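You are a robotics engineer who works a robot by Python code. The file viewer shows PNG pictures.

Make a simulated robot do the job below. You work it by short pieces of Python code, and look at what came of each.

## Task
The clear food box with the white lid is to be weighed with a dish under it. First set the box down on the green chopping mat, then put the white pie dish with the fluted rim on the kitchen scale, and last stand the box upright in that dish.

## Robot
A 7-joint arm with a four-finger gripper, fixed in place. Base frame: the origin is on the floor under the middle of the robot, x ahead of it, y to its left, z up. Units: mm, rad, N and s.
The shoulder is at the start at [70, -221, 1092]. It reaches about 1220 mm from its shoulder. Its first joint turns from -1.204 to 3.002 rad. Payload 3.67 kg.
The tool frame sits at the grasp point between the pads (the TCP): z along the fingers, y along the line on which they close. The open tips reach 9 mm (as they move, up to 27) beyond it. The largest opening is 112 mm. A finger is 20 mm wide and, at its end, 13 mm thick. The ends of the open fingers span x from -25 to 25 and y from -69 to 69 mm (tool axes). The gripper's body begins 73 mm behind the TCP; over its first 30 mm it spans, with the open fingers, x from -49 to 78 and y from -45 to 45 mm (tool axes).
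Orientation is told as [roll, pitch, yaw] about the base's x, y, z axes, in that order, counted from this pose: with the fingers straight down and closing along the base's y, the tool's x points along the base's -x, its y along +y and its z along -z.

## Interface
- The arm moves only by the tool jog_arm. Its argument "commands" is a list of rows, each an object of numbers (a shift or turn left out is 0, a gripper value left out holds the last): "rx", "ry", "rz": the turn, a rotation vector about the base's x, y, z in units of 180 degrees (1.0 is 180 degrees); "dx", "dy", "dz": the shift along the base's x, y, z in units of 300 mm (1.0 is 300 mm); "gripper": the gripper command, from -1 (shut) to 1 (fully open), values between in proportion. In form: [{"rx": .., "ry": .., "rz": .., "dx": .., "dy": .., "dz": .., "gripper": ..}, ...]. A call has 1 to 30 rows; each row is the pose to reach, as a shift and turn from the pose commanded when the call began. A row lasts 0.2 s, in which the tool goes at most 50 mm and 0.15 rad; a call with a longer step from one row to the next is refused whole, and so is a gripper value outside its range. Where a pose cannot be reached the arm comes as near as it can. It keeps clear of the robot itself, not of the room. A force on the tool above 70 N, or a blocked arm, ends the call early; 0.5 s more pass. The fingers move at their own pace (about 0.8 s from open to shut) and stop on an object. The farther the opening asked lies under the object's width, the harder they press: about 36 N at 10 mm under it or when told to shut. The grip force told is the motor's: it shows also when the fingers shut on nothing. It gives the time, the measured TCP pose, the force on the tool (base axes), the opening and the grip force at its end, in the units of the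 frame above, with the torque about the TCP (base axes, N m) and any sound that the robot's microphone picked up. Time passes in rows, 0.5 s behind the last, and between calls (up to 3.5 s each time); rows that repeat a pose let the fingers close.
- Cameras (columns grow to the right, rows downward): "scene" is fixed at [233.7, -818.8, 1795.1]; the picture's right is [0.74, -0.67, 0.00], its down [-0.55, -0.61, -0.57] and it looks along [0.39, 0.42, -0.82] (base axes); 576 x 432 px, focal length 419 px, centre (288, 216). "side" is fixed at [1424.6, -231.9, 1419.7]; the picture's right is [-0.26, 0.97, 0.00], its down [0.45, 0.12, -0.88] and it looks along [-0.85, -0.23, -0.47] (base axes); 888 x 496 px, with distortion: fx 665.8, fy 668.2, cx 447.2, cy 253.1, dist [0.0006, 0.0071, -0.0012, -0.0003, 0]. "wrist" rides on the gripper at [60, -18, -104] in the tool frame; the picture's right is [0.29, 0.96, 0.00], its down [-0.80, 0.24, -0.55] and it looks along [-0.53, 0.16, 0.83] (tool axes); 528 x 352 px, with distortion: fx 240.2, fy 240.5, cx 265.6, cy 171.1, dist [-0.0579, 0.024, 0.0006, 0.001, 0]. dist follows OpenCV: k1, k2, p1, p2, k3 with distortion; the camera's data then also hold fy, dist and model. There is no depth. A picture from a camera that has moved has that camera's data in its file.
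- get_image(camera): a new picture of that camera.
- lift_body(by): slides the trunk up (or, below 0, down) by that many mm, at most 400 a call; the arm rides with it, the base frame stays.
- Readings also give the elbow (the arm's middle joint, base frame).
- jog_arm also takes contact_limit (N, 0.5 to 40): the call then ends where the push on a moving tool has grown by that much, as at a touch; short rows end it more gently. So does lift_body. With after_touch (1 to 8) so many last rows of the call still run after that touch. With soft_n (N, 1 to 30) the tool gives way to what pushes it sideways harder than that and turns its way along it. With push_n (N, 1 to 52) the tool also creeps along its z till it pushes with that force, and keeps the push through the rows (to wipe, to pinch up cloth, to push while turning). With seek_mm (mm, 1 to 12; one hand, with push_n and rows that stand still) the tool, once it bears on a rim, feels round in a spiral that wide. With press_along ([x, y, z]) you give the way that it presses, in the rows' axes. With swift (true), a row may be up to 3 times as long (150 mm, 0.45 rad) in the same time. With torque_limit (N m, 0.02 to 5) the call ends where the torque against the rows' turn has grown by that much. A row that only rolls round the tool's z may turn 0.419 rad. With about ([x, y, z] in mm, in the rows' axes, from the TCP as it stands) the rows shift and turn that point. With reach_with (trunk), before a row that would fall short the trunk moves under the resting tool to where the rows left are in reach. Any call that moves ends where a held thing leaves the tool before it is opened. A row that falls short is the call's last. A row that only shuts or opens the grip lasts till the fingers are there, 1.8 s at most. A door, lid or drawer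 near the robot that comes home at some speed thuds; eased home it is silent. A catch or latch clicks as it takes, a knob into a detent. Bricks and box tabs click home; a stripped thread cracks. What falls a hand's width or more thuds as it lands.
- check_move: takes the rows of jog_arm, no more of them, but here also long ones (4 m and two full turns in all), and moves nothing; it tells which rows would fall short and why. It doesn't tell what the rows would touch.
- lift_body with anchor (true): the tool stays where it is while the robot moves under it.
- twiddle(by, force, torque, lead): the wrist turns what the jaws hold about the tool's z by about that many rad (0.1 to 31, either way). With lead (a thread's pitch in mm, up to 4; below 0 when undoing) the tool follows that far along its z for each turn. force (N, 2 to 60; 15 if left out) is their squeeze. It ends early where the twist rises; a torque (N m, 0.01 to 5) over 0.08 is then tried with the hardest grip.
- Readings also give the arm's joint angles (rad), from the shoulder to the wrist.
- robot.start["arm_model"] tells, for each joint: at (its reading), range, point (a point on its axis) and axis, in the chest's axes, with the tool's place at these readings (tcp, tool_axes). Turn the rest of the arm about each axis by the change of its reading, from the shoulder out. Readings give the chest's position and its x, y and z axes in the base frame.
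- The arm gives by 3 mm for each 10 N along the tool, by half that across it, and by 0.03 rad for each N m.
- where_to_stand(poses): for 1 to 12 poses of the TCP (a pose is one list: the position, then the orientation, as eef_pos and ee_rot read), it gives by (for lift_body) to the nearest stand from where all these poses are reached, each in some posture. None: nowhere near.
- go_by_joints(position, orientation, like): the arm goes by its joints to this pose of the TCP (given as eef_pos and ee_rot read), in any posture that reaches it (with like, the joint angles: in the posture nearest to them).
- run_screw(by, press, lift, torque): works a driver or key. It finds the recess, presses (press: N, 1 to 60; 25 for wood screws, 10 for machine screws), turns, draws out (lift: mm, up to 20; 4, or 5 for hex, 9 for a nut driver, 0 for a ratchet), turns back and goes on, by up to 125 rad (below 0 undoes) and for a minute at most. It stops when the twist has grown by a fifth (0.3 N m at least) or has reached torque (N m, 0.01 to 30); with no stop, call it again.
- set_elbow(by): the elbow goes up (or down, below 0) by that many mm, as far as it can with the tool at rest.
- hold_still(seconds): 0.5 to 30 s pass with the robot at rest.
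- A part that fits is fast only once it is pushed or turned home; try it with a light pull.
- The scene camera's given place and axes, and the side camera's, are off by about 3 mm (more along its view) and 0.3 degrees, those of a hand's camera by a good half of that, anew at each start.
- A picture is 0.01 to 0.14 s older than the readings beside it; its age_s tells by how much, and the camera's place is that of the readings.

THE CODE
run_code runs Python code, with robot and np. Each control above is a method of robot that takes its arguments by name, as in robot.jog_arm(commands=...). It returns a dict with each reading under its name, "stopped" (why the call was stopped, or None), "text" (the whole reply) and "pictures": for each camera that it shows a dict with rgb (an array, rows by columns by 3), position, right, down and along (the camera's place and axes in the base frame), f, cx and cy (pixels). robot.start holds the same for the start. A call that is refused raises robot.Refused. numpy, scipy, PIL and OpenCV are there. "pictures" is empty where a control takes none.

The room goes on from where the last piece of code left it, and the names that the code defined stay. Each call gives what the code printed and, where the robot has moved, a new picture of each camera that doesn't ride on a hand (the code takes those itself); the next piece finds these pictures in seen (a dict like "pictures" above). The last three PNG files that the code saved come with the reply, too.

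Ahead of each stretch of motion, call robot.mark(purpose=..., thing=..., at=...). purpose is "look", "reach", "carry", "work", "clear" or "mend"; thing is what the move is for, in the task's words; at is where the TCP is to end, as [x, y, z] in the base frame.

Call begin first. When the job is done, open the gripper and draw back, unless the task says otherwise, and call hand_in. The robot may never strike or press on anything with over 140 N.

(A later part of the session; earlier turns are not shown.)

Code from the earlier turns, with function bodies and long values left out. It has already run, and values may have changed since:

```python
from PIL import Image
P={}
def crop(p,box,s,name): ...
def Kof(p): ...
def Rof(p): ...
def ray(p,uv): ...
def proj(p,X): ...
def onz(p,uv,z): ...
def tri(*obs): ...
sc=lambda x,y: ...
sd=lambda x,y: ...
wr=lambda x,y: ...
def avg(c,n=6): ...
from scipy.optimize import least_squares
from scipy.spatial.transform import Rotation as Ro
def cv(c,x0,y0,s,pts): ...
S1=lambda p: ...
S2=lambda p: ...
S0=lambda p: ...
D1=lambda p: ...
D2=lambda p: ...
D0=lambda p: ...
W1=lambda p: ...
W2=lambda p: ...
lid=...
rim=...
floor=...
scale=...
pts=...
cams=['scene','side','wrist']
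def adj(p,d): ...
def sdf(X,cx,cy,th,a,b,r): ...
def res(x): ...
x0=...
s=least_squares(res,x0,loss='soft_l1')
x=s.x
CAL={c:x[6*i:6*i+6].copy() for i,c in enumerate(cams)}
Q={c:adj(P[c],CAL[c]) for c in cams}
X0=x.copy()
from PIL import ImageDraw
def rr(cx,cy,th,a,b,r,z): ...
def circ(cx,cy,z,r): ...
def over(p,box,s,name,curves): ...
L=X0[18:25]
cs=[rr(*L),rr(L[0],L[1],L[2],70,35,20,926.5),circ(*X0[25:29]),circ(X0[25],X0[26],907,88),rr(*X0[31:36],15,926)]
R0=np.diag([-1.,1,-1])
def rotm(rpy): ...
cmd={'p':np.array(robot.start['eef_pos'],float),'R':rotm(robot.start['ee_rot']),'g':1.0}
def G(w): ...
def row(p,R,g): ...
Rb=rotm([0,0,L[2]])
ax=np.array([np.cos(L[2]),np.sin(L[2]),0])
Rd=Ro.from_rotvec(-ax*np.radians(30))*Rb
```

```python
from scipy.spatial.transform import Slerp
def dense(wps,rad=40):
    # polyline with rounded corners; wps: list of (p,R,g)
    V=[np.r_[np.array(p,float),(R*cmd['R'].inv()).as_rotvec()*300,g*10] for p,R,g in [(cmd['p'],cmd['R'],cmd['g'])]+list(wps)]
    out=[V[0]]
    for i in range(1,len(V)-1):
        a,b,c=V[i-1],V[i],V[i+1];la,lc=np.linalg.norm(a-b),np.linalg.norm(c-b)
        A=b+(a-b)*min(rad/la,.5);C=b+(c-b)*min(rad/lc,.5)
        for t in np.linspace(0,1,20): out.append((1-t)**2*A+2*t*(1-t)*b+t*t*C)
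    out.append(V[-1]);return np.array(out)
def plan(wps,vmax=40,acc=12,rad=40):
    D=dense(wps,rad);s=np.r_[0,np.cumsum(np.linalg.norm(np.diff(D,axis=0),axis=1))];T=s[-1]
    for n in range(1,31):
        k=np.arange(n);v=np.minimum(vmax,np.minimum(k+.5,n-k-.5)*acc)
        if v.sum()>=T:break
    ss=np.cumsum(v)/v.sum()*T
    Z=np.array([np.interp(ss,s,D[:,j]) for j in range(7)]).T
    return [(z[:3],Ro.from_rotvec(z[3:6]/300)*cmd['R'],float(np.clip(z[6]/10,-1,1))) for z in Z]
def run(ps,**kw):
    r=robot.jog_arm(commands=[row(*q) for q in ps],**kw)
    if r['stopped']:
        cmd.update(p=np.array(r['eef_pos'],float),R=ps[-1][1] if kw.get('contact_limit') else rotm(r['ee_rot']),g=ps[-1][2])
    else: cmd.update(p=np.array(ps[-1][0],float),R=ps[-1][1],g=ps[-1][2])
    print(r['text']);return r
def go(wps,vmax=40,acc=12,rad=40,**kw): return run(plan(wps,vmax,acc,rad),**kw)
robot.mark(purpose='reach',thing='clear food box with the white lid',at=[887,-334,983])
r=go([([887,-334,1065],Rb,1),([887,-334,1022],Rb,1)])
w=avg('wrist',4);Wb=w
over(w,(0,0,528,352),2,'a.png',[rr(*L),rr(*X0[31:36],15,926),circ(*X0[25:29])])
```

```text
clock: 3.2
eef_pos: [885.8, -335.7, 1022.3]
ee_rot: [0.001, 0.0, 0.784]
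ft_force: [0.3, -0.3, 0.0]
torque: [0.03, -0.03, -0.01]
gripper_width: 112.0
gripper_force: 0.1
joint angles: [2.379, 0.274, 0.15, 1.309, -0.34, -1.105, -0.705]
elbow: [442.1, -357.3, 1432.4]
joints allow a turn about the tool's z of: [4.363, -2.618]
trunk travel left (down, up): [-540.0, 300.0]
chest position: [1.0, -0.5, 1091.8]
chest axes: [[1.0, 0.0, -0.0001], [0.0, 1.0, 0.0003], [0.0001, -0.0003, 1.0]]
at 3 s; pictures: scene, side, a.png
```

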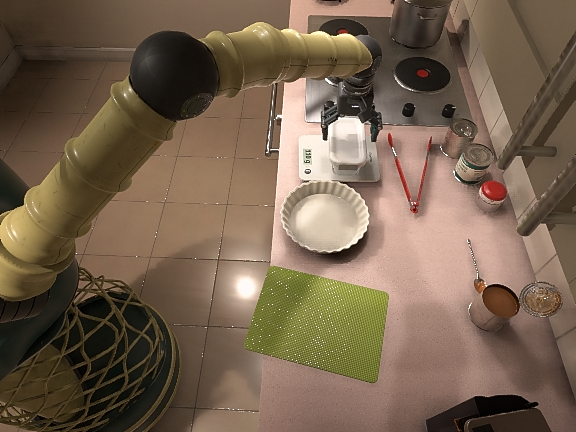

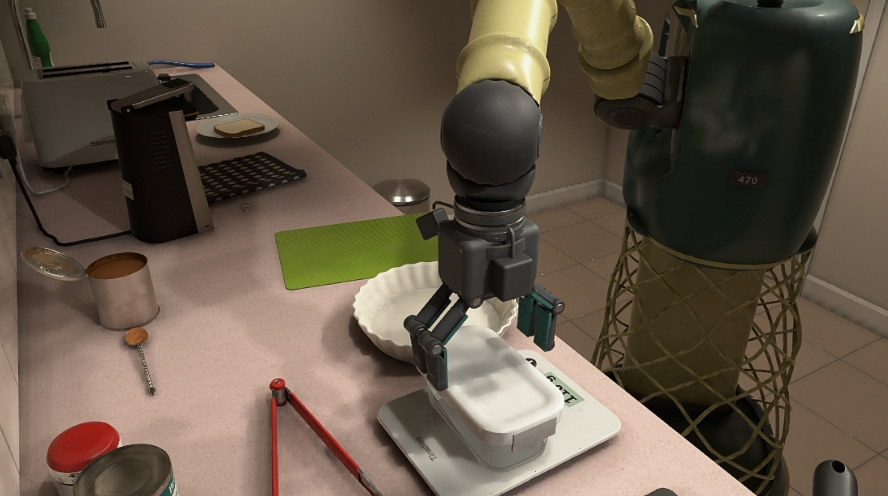

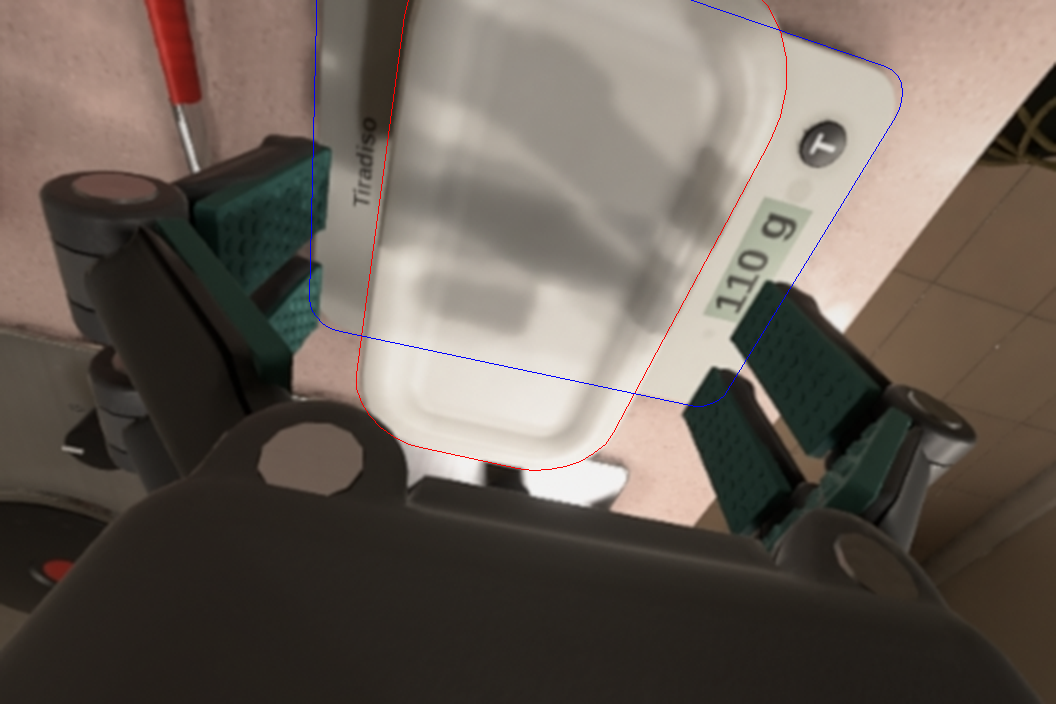

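```python
pb=np.array([888,-333.5,981])
ps=plan([(pb,Rb,1)],acc=8)
ps+=[(pb,Rb,G(87))]*2
r=run(ps)
w=avg('wrist',2);crop(w,(0,0,528,352),2,'a.png')
crop(avg('side',2),(365,250,635,496),4,'b.png')
```

```text
clock: 5.2
eef_pos: [887.6, -332.7, 980.9]
ee_rot: [0.002, 0.0, 0.784]
ft_force: [0.7, -0.3, 0.5]
mean force: [0.17, -0.27, 0.96]
torque: [0.02, 0.01, 0.02]
gripper_width: 97.0
gripper_force: 33.2
joint angles: [2.339, 0.274, 0.147, 1.33, -0.342, -1.044, -0.7]
elbow: [456.4, -354.8, 1415.5]
joints allow a turn about the tool's z of: [4.363, -2.618]
trunk travel left (down, up): [-540.0, 300.0]
chest position: [1.0, -0.6, 1091.7]
chest axes: [[1.0, 0.0, -0.0002], [0.0, 1.0, 0.0004], [0.0002, -0.0004, 1.0]]
at 5 s; pictures: scene, side, a.png, b.png
```

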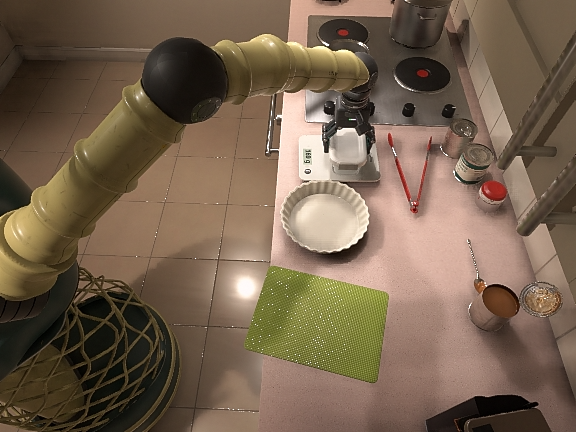

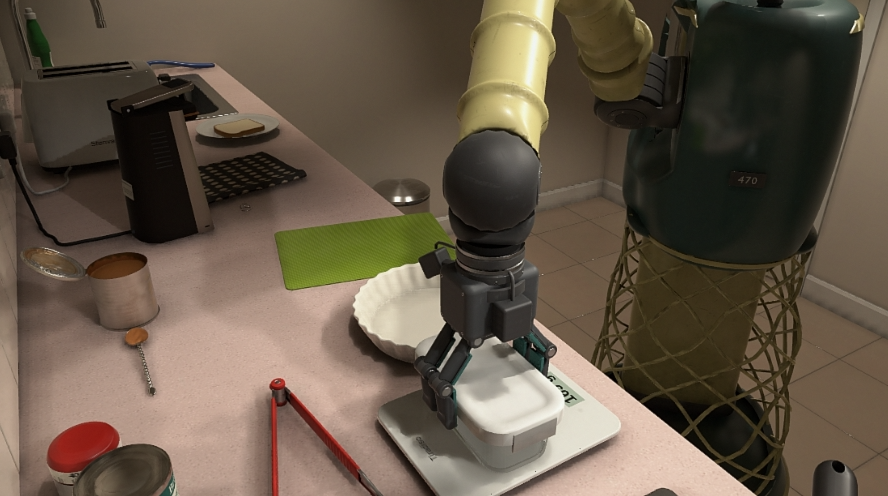

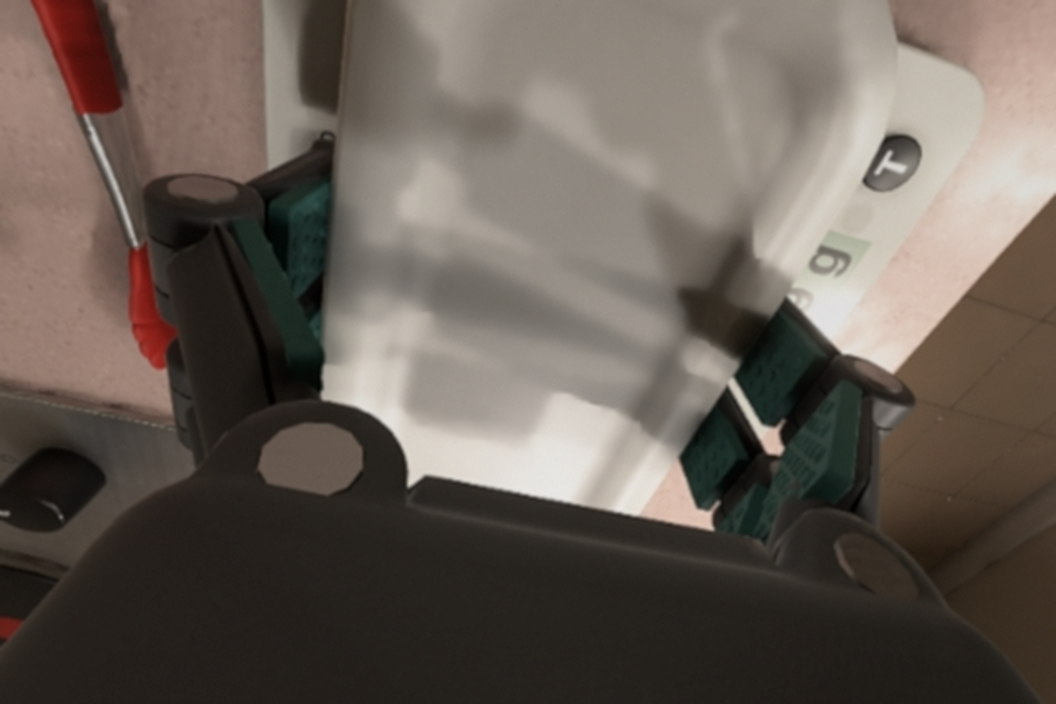

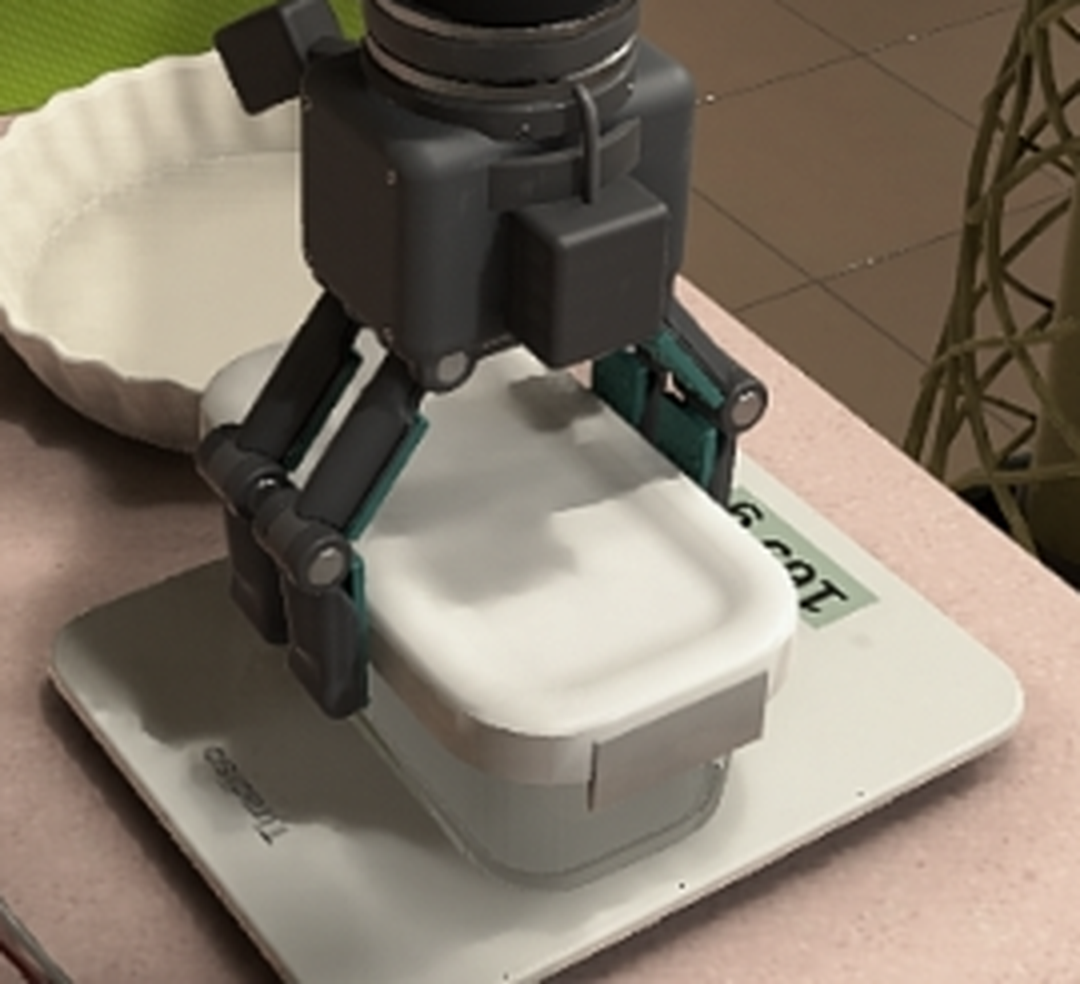

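```python
pm=np.array([512,-622,963.])
robot.mark(purpose='carry',thing='clear food box onto the green chopping mat',at=pm.tolist())
g=cmd['g']
r=go([([888,-333.5,1045],Rb,g),([512,-622,1040],Rb,g),([512,-622,971],Rb,g)],rad=55)
if not r['stopped']:
    r=run([([512,-622,z],Rb,g) for z in np.arange(969,954,-2)],contact_limit=3)
crop(avg('side',2),(260,100,660,496),3,'b.png')
```

```text
clock: 9.3
eef_pos: [511.8, -621.9, 970.3]
ee_rot: [0.002, 0.002, 0.781]
ft_force: [0.2, -0.3, -0.3]
torque: [-0.02, 0.0, 0.01]
gripper_width: 97.0
gripper_force: 33.3
joint angles: [2.855, 0.382, -0.632, 1.995, -0.194, -0.698, -1.349]
elbow: [237.8, -431.1, 1540.3]
joints allow a turn about the tool's z of: [5.585, -1.92]
trunk travel left (down, up): [-540.0, 300.0]
chest position: [0.9, -0.5, 1091.7]
chest axes: [[1.0, 0.0, -0.0001], [0.0, 1.0, 0.0003], [0.0001, -0.0003, 1.0]]
clock: 10.7
eef_pos: [511.3, -623.3, 966.1]
ee_rot: [0.002, 0.0, 0.781]
ft_force: [-1.1, -0.6, -1.3]
torque: [0.03, -0.02, 0.0]
gripper_width: 97.0
gripper_force: 33.2
joint angles: [2.847, 0.389, -0.628, 1.995, -0.195, -0.688, -1.347]
elbow: [235.5, -436.1, 1536.0]
joints allow a turn about the tool's z of: [5.585, -1.92]
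trunk travel left (down, up): [-540.0, 300.0]
chest position: [1.0, -0.8, 1091.6]
chest axes: [[1.0, 0.0, -0.0001], [0.0, 1.0, 0.0005], [0.0001, -0.0005, 1.0]]
stopped in row 5: the force on the tool changed by as much as was asked; the commanded pose now lies on the row's line, as far along as the tool got
at 11 s; pictures: scene, side, b.png
```

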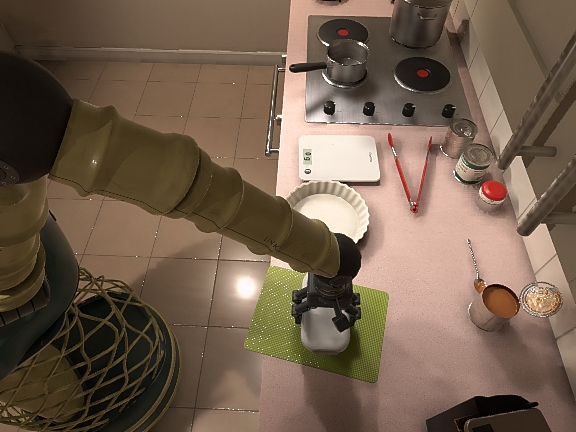

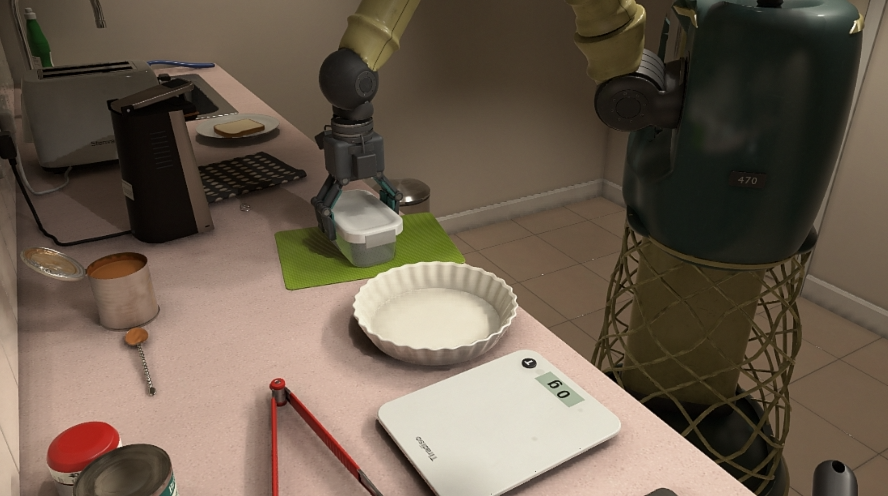

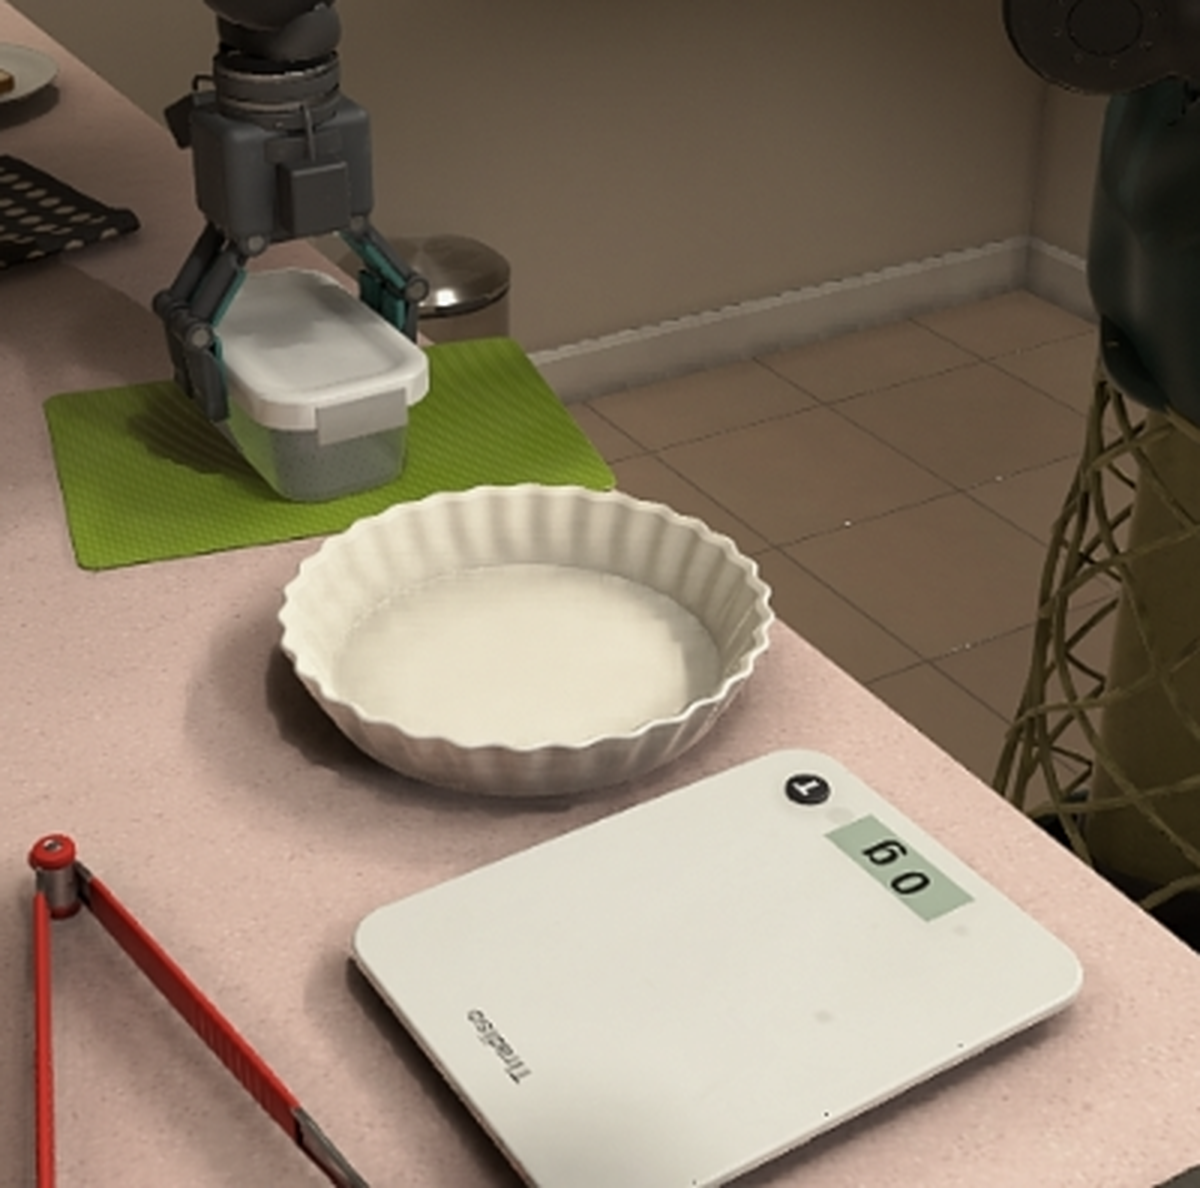

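```python
pm=cmd['p'].copy()
Dside=avg('side',4)
C=np.array([X0[25],X0[26],0.]);out=np.array([-np.sin(L[2]),np.cos(L[2]),0])
Td=Rd.as_matrix()@R0;tz=Td[:,2];ty=Td[:,1]
prim=C+out*106+[0,0,946]
pre=prim-55*tz
print(robot.check_move(commands=[row(pm+[0,0,60],Rb,1),row(pre-35*tz,Rd,1),row(pre,Rd,1),row(prim,Rd,1)])['text'])
robot.mark(purpose='clear',thing='clear food box on the green chopping mat',at=(pm+[0,0,45]).tolist())
ps=[(pm,Rb,1.)]+[(pm+[0,0,h],Rb,1.) for h in (7,22,38,45)]
r=run(ps)
Wm=avg('wrist',3)
robot.mark(purpose='reach',thing='white pie dish with the fluted rim',at=prim.round().tolist())
r=go([(pm+[8,25,75],Rb,1.),(pre-35*tz,Rd,G(22)),(pre,Rd,G(22))],rad=45)
Wd=avg('wrist',4)
over(Wm,(0,0,528,352),2,'a.png',[rr(pm[0],pm[1]-1,L[2],*L[3:6],L[6]-15)])
over(Wd,(0,0,528,352),3,'b.png',[circ(*X0[25:29]),circ(X0[25],X0[26],914,87.5),rr(*X0[31:36],15,926)])
crop(avg('side',2),(340,130,640,400),4,'c.png')
```

```text
every row is in reach
clock: 12.3
eef_pos: [512.1, -621.6, 1011.4]
ee_rot: [0.0, 0.0, 0.781]
ft_force: [0.3, -0.5, 1.1]
torque: [-0.01, -0.03, 0.01]
gripper_width: 112.1
gripper_force: 0.1
joint angles: [2.89, 0.337, -0.648, 1.974, -0.154, -0.77, -1.382]
elbow: [218.8, -412.3, 1554.2]
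joints allow a turn about the tool's z of: [5.585, -1.745]
trunk travel left (down, up): [-540.0, 300.0]
chest position: [1.1, -0.4, 1091.8]
chest axes: [[1.0, 0.0, -0.0003], [0.0, 1.0, 0.0002], [0.0003, -0.0002, 1.0]]
clock: 16.2
eef_pos: [602.8, -347.6, 993.7]
ee_rot: [-0.519, 0.003, 0.781]
ft_force: [-0.2, 0.5, 0.2]
torque: [0.0, -0.01, 0.02]
gripper_width: 22.7
gripper_force: 0.1
joint angles: [2.815, -0.213, -0.232, 2.318, -0.379, -0.143, -0.518]
elbow: [266.7, -121.3, 1563.8]
joints allow a turn about the tool's z of: [0.873, -3.316]
trunk travel left (down, up): [-540.0, 300.0]
chest position: [0.7, -0.5, 1091.2]
chest axes: [[1.0, 0.0001, 0.0001], [-0.0001, 1.0, 0.0003], [-0.0001, -0.0003, 1.0]]
at 16 s; pictures: scene, side, a.png, b.png, c.png
```

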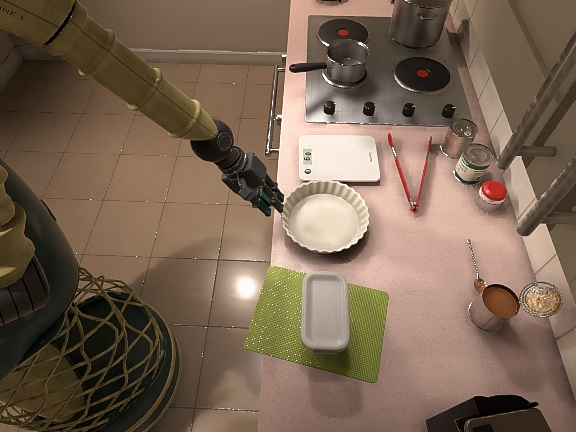

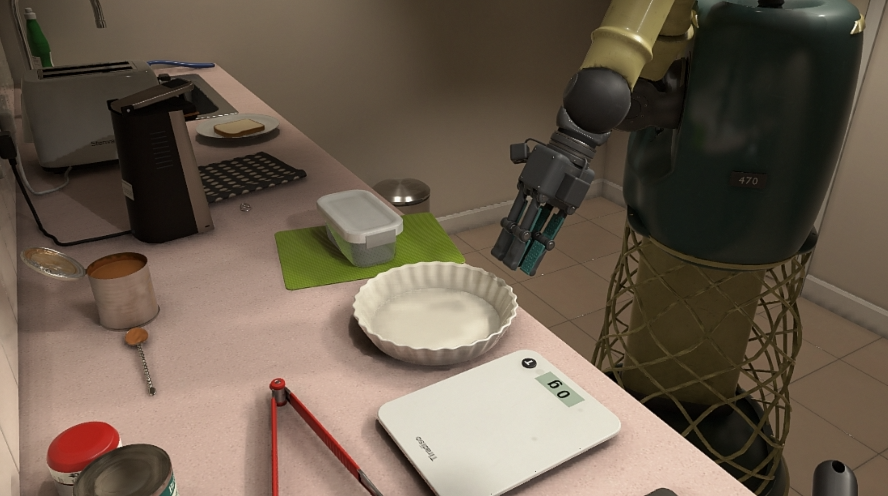

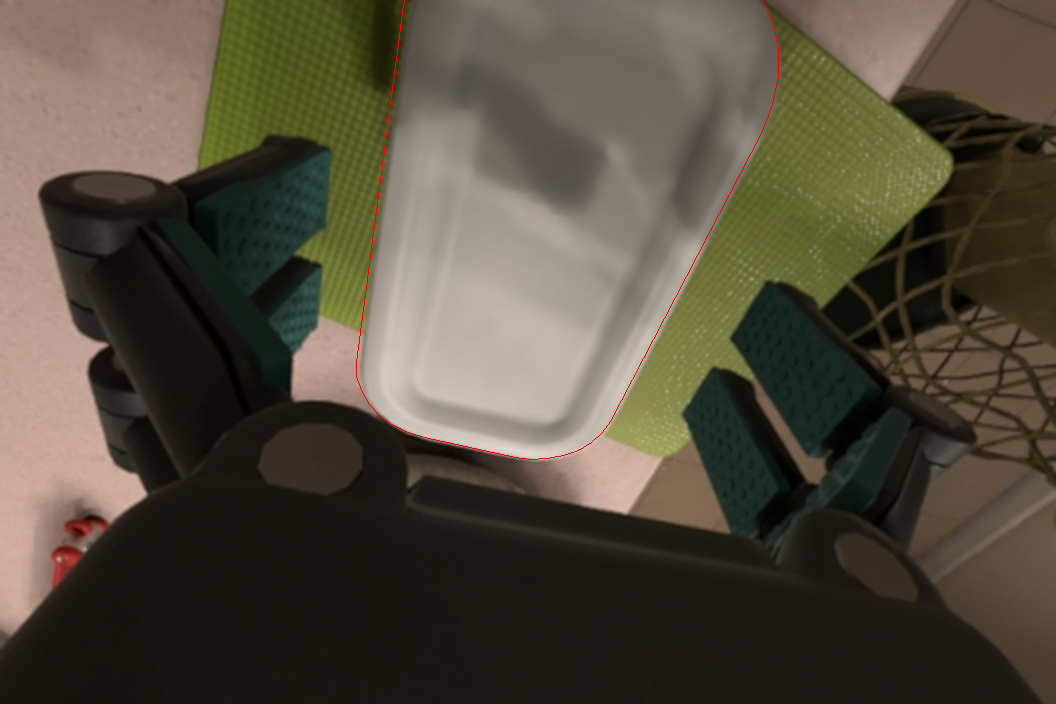

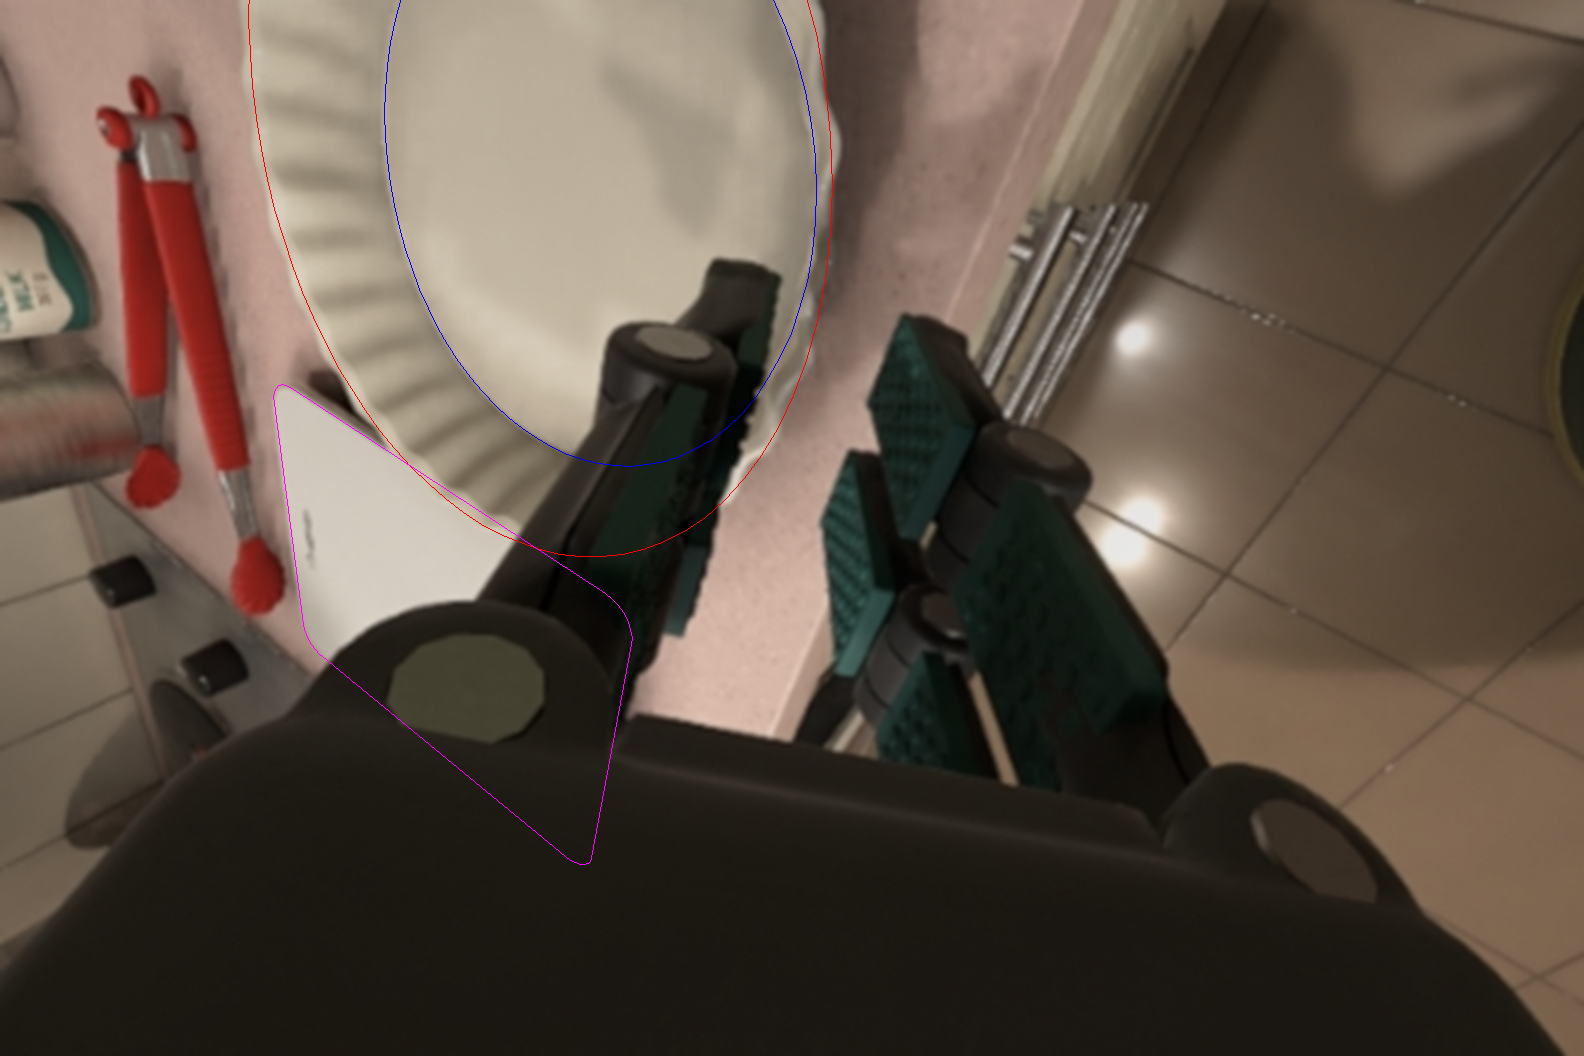

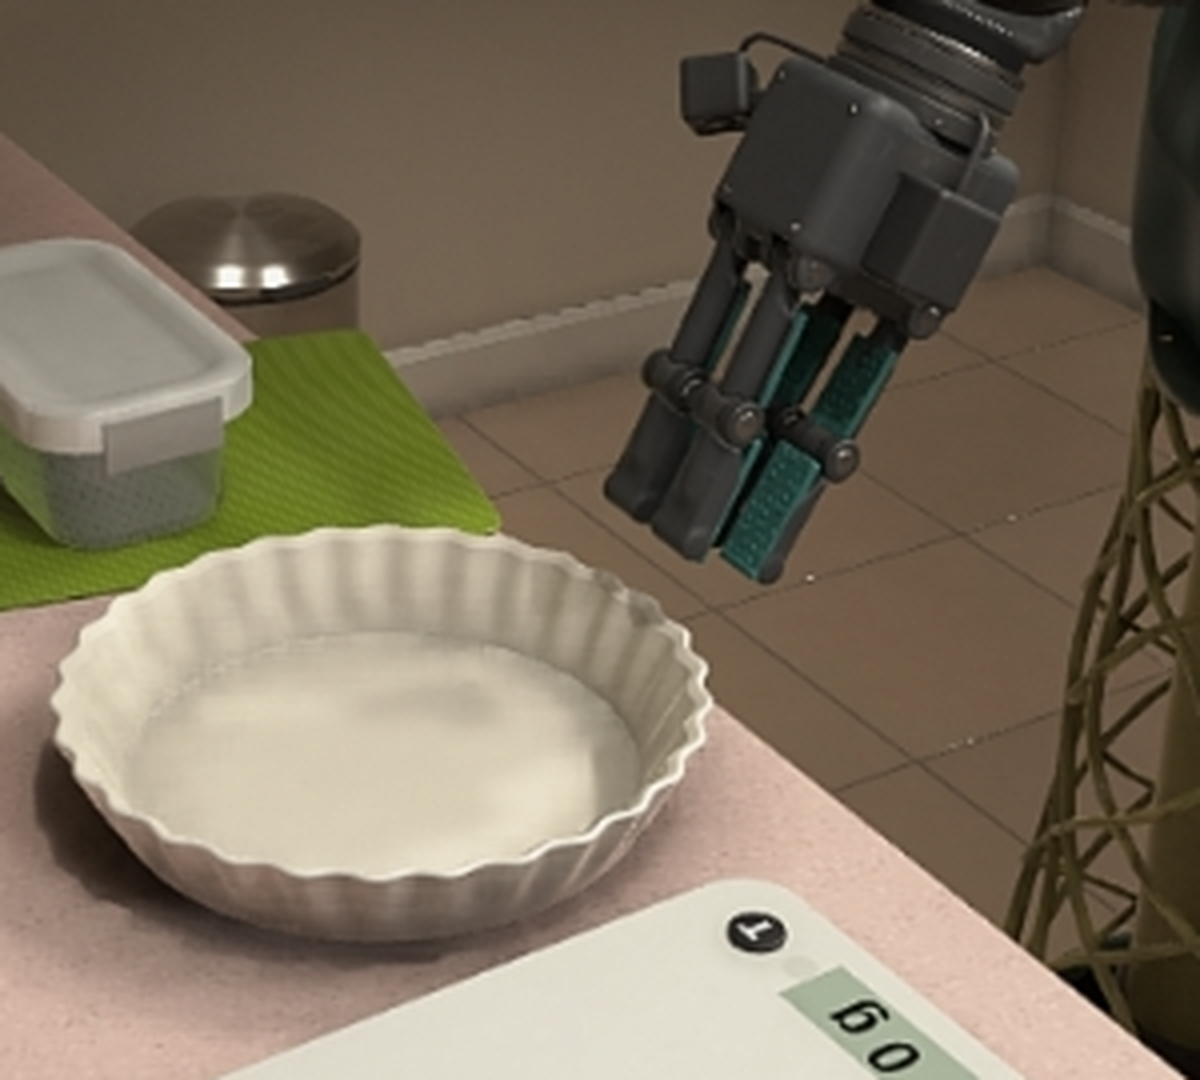

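```python
pg=prim-1.0*tz
r=go([(pg,Rd,G(22))],acc=7)
if not r['stopped'] and np.linalg.norm(r['ft_force'])<5:
    r=run([(pg,Rd,-1.)]*2)
Wg=avg('wrist',3)
over(Wg,(0,0,528,352),2,'b.png',[circ(*X0[25:29]),circ(X0[25],X0[26],914,87.5)])
over(adj(avg('side',2),CAL['side']),(340,130,640,400),4,'c.png',[circ(*X0[25:29])])
```

```text
clock: 17.8
eef_pos: [623.0, -366.3, 946.1]
ee_rot: [-0.518, 0.003, 0.78]
ft_force: [0.2, -0.6, -0.1]
torque: [0.01, 0.0, -0.01]
gripper_width: 22.7
gripper_force: 0.1
joint angles: [2.684, -0.209, -0.279, 2.286, -0.38, -0.045, -0.508]
elbow: [326.9, -122.4, 1533.6]
joints allow a turn about the tool's z of: [2.269, -3.491]
trunk travel left (down, up): [-540.0, 300.0]
chest position: [0.9, -0.5, 1091.2]
chest axes: [[1.0, 0.0, -0.0001], [0.0, 1.0, 0.0003], [0.0001, -0.0003, 1.0]]
clock: 18.5
eef_pos: [623.2, -365.1, 945.3]
ee_rot: [-0.524, 0.002, 0.78]
ft_force: [-0.9, -0.2, 0.4]
mean force: [-0.03, 0.15, 1.25]
torque: [0.11, -0.11, 0.05]
gripper_width: 7.8
gripper_force: 36.0
joint angles: [2.684, -0.216, -0.281, 2.288, -0.379, -0.037, -0.506]
elbow: [324.7, -121.1, 1531.8]
joints allow a turn about the tool's z of: [2.269, -3.491]
trunk travel left (down, up): [-540.0, 300.0]
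chest position: [0.9, -0.4, 1091.2]
chest axes: [[1.0, 0.0, -0.0001], [0.0, 1.0, 0.0002], [0.0001, -0.0002, 1.0]]
at 19 s; pictures: scene, side, b.png, c.png
```

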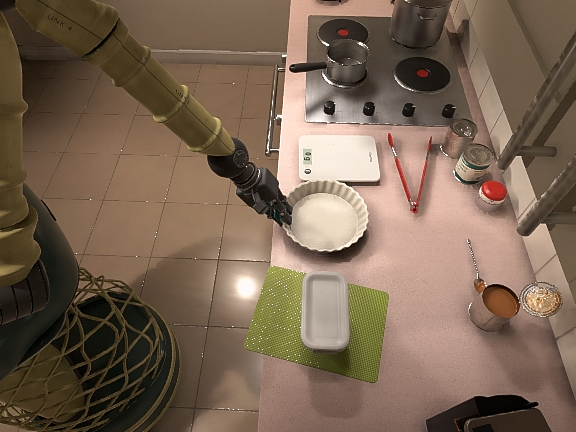

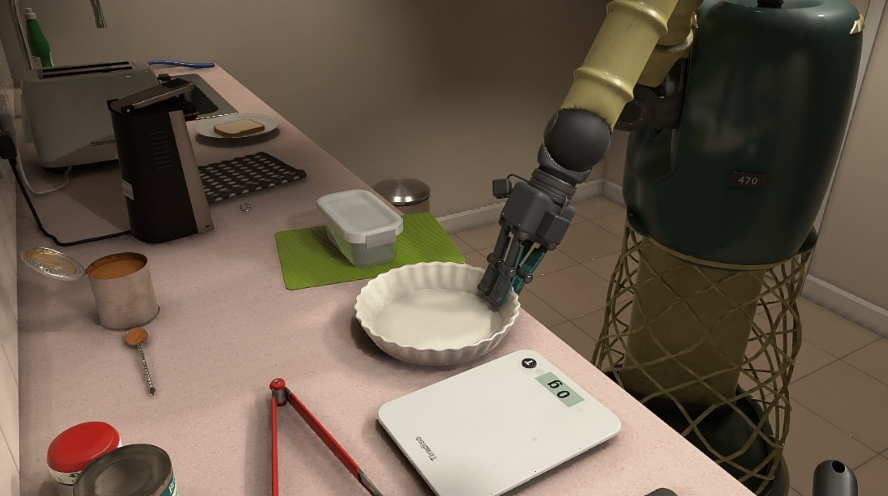

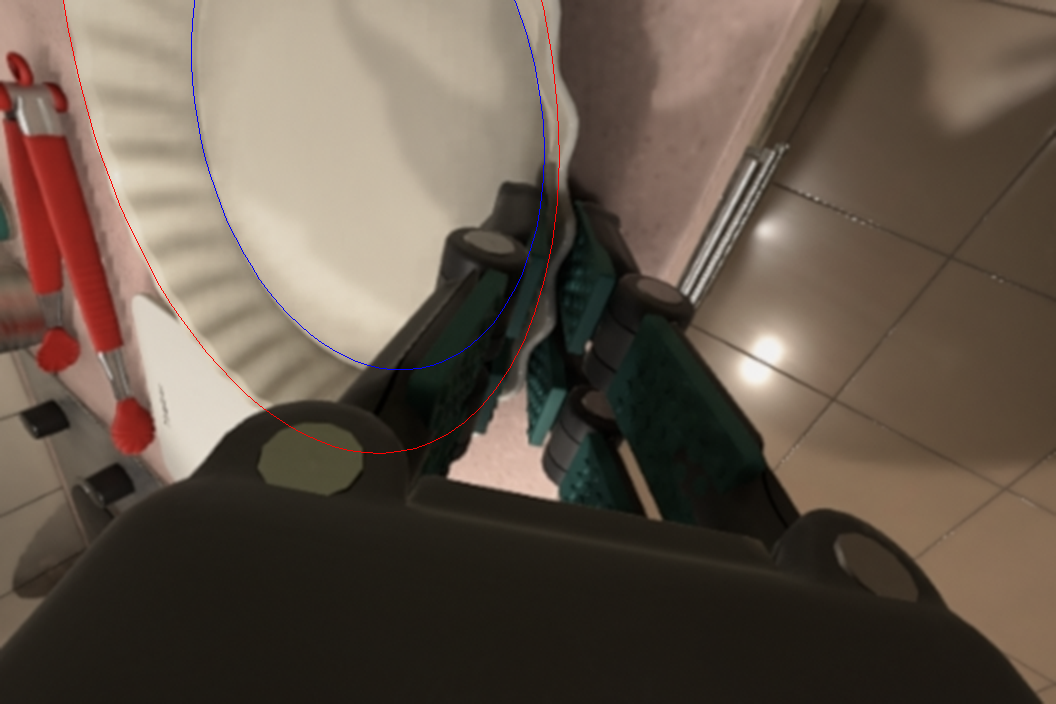

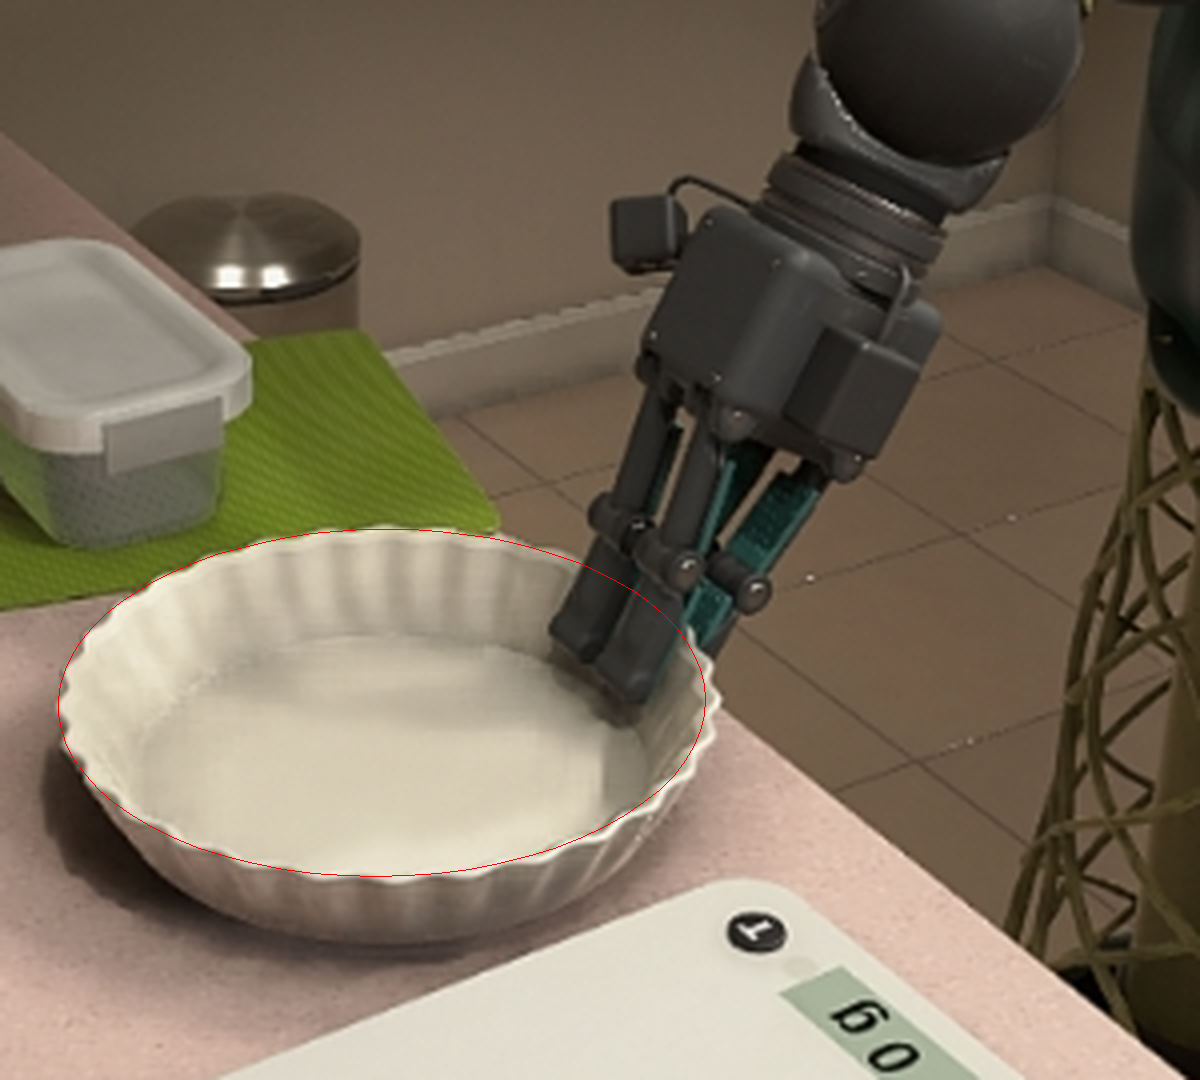

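```python
Cs=np.array([884,-331,0.])
pt=Cs+out*104+[0,0,964]
robot.mark(purpose='carry',thing='white pie dish onto the kitchen scale',at=pt.round().tolist())
r=go([(pg+[0,0,55],Rd,-1.)],acc=5,vmax=20)
Wl=avg('wrist',3)
Cn=circ(X0[25]-2,X0[26]+2.5,946+55,107.5)
over(Wl,(0,0,528,352),2,'b.png',[Cn])
Sl=adj(avg('side',2),CAL['side'])
over(Sl,(340,130,640,400),4,'c.png',[Cn])
```

```text
clock: 20.2
eef_pos: [622.3, -365.4, 1001.3]
ee_rot: [-0.518, 0.001, 0.78]
ft_force: [0.1, -0.1, -5.2]
torque: [0.46, 0.46, -0.01]
gripper_width: 7.8
gripper_force: 35.8
joint angles: [2.803, -0.169, -0.255, 2.267, -0.398, -0.171, -0.539]
elbow: [274.2, -142.9, 1564.1]
joints allow a turn about the tool's z of: [1.222, -3.316]
trunk travel left (down, up): [-540.0, 300.0]
chest position: [1.2, -0.6, 1091.2]
chest axes: [[1.0, 0.0, -0.0004], [0.0, 1.0, 0.0003], [0.0004, -0.0003, 1.0]]
at 20 s; pictures: scene, side, b.png, c.png
```

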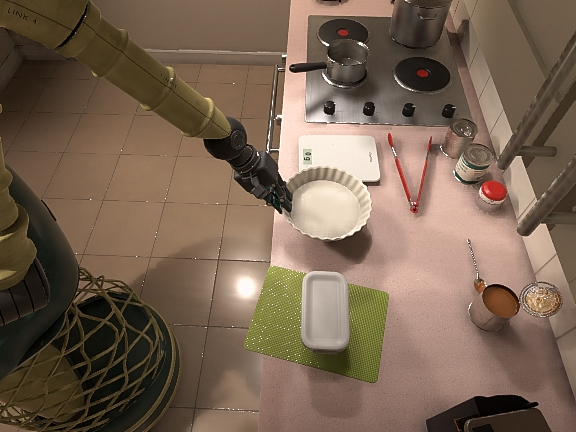

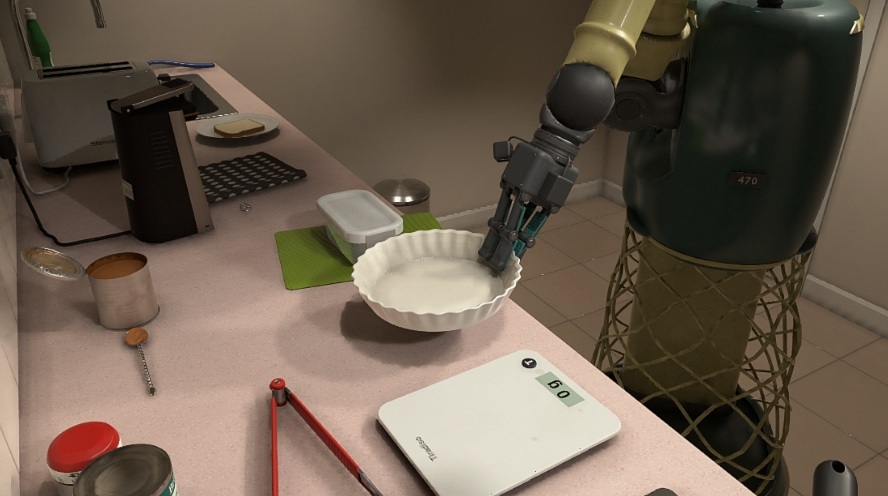

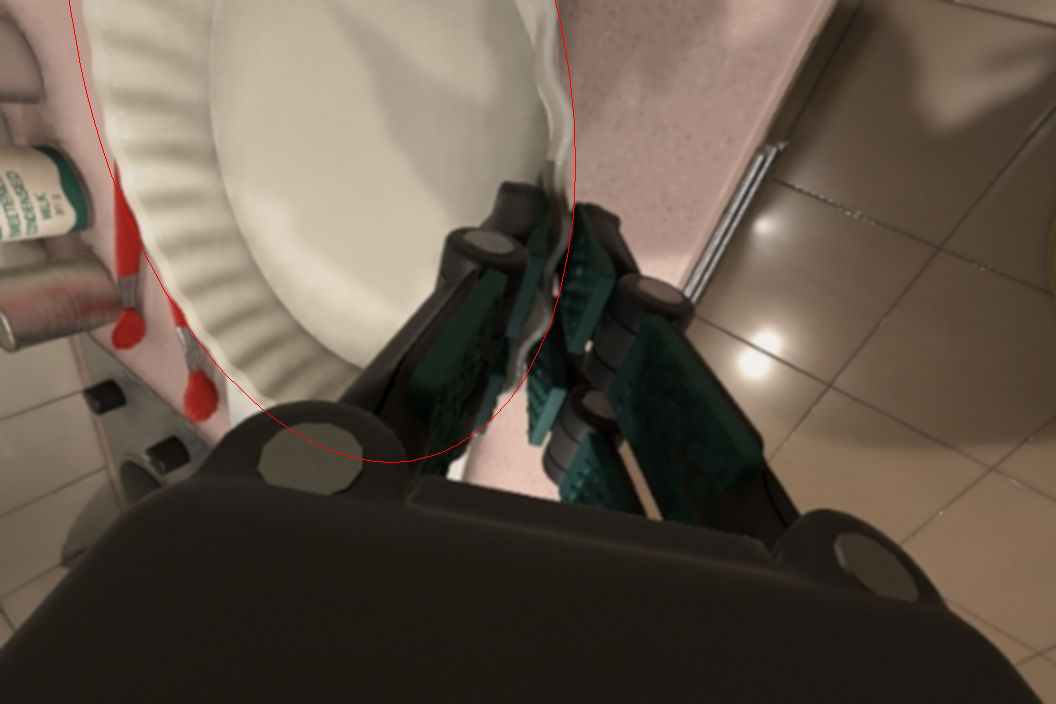

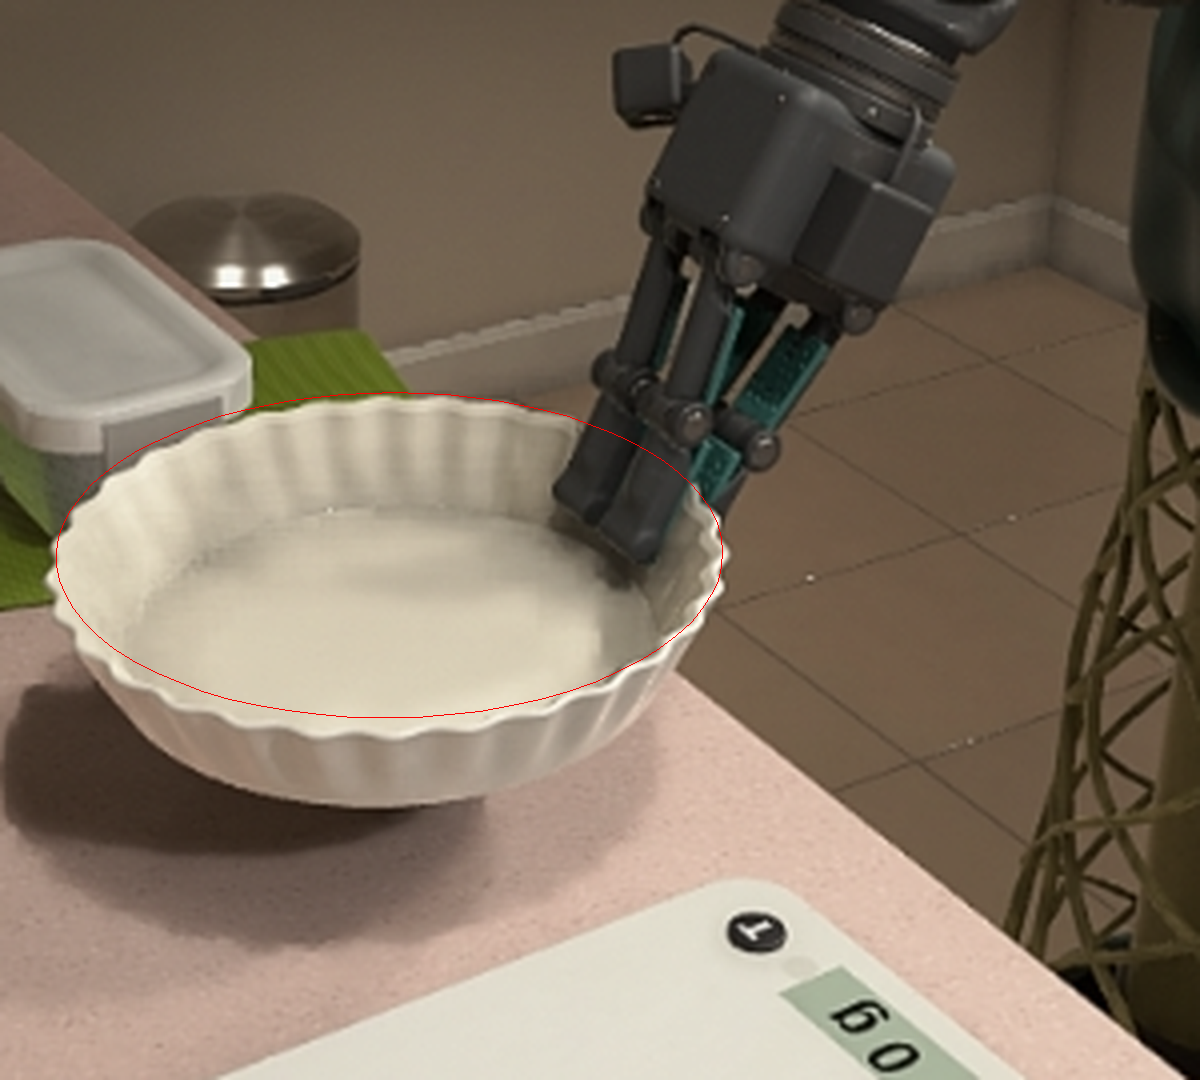

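```python
Cs=np.array([886,-333,0.])
pt=Cs+out*104+[0,0,963]
Rd2=Ro.from_rotvec(-ax*np.radians(32))*Rb
r=go([(pt+[0,0,42],Rd2,-1.),(pt+[0,0,9],Rd2,-1.)],acc=6,vmax=28,rad=30)
Wl=avg('wrist',3)
Cn=circ(Cs[0],Cs[1],963.5+9,107.5)
over(Wl,(0,0,528,352),2,'b.png',[Cn,rr(*X0[31:36],15,926)])
over(adj(avg('side',2),CAL['side']),(360,230,660,496),4,'c.png',[Cn,circ(Cs[0],Cs[1],926,86)])
over(adj(avg('scene',2),CAL['scene']),(270,90,410,220),6,'a.png',[Cn])
```

```text
clock: 24.3
eef_pos: [814.6, -258.6, 973.3]
ee_rot: [-0.558, -0.002, 0.784]
ft_force: [0.8, 0.0, -6.8]
torque: [0.47, 0.48, 0.0]
gripper_width: 7.8
gripper_force: 35.6
joint angles: [2.545, -0.218, -0.093, 1.84, -0.52, -0.382, -0.241]
elbow: [386.7, -112.8, 1491.2]
joints allow a turn about the tool's z of: [0.0, -3.316]
trunk travel left (down, up): [-540.0, 300.0]
chest position: [1.5, -0.6, 1092.0]
chest axes: [[1.0, 0.0, -0.0007], [0.0, 1.0, 0.0004], [0.0007, -0.0004, 1.0]]
at 24 s; pictures: scene, side, b.png, c.png, a.png
```

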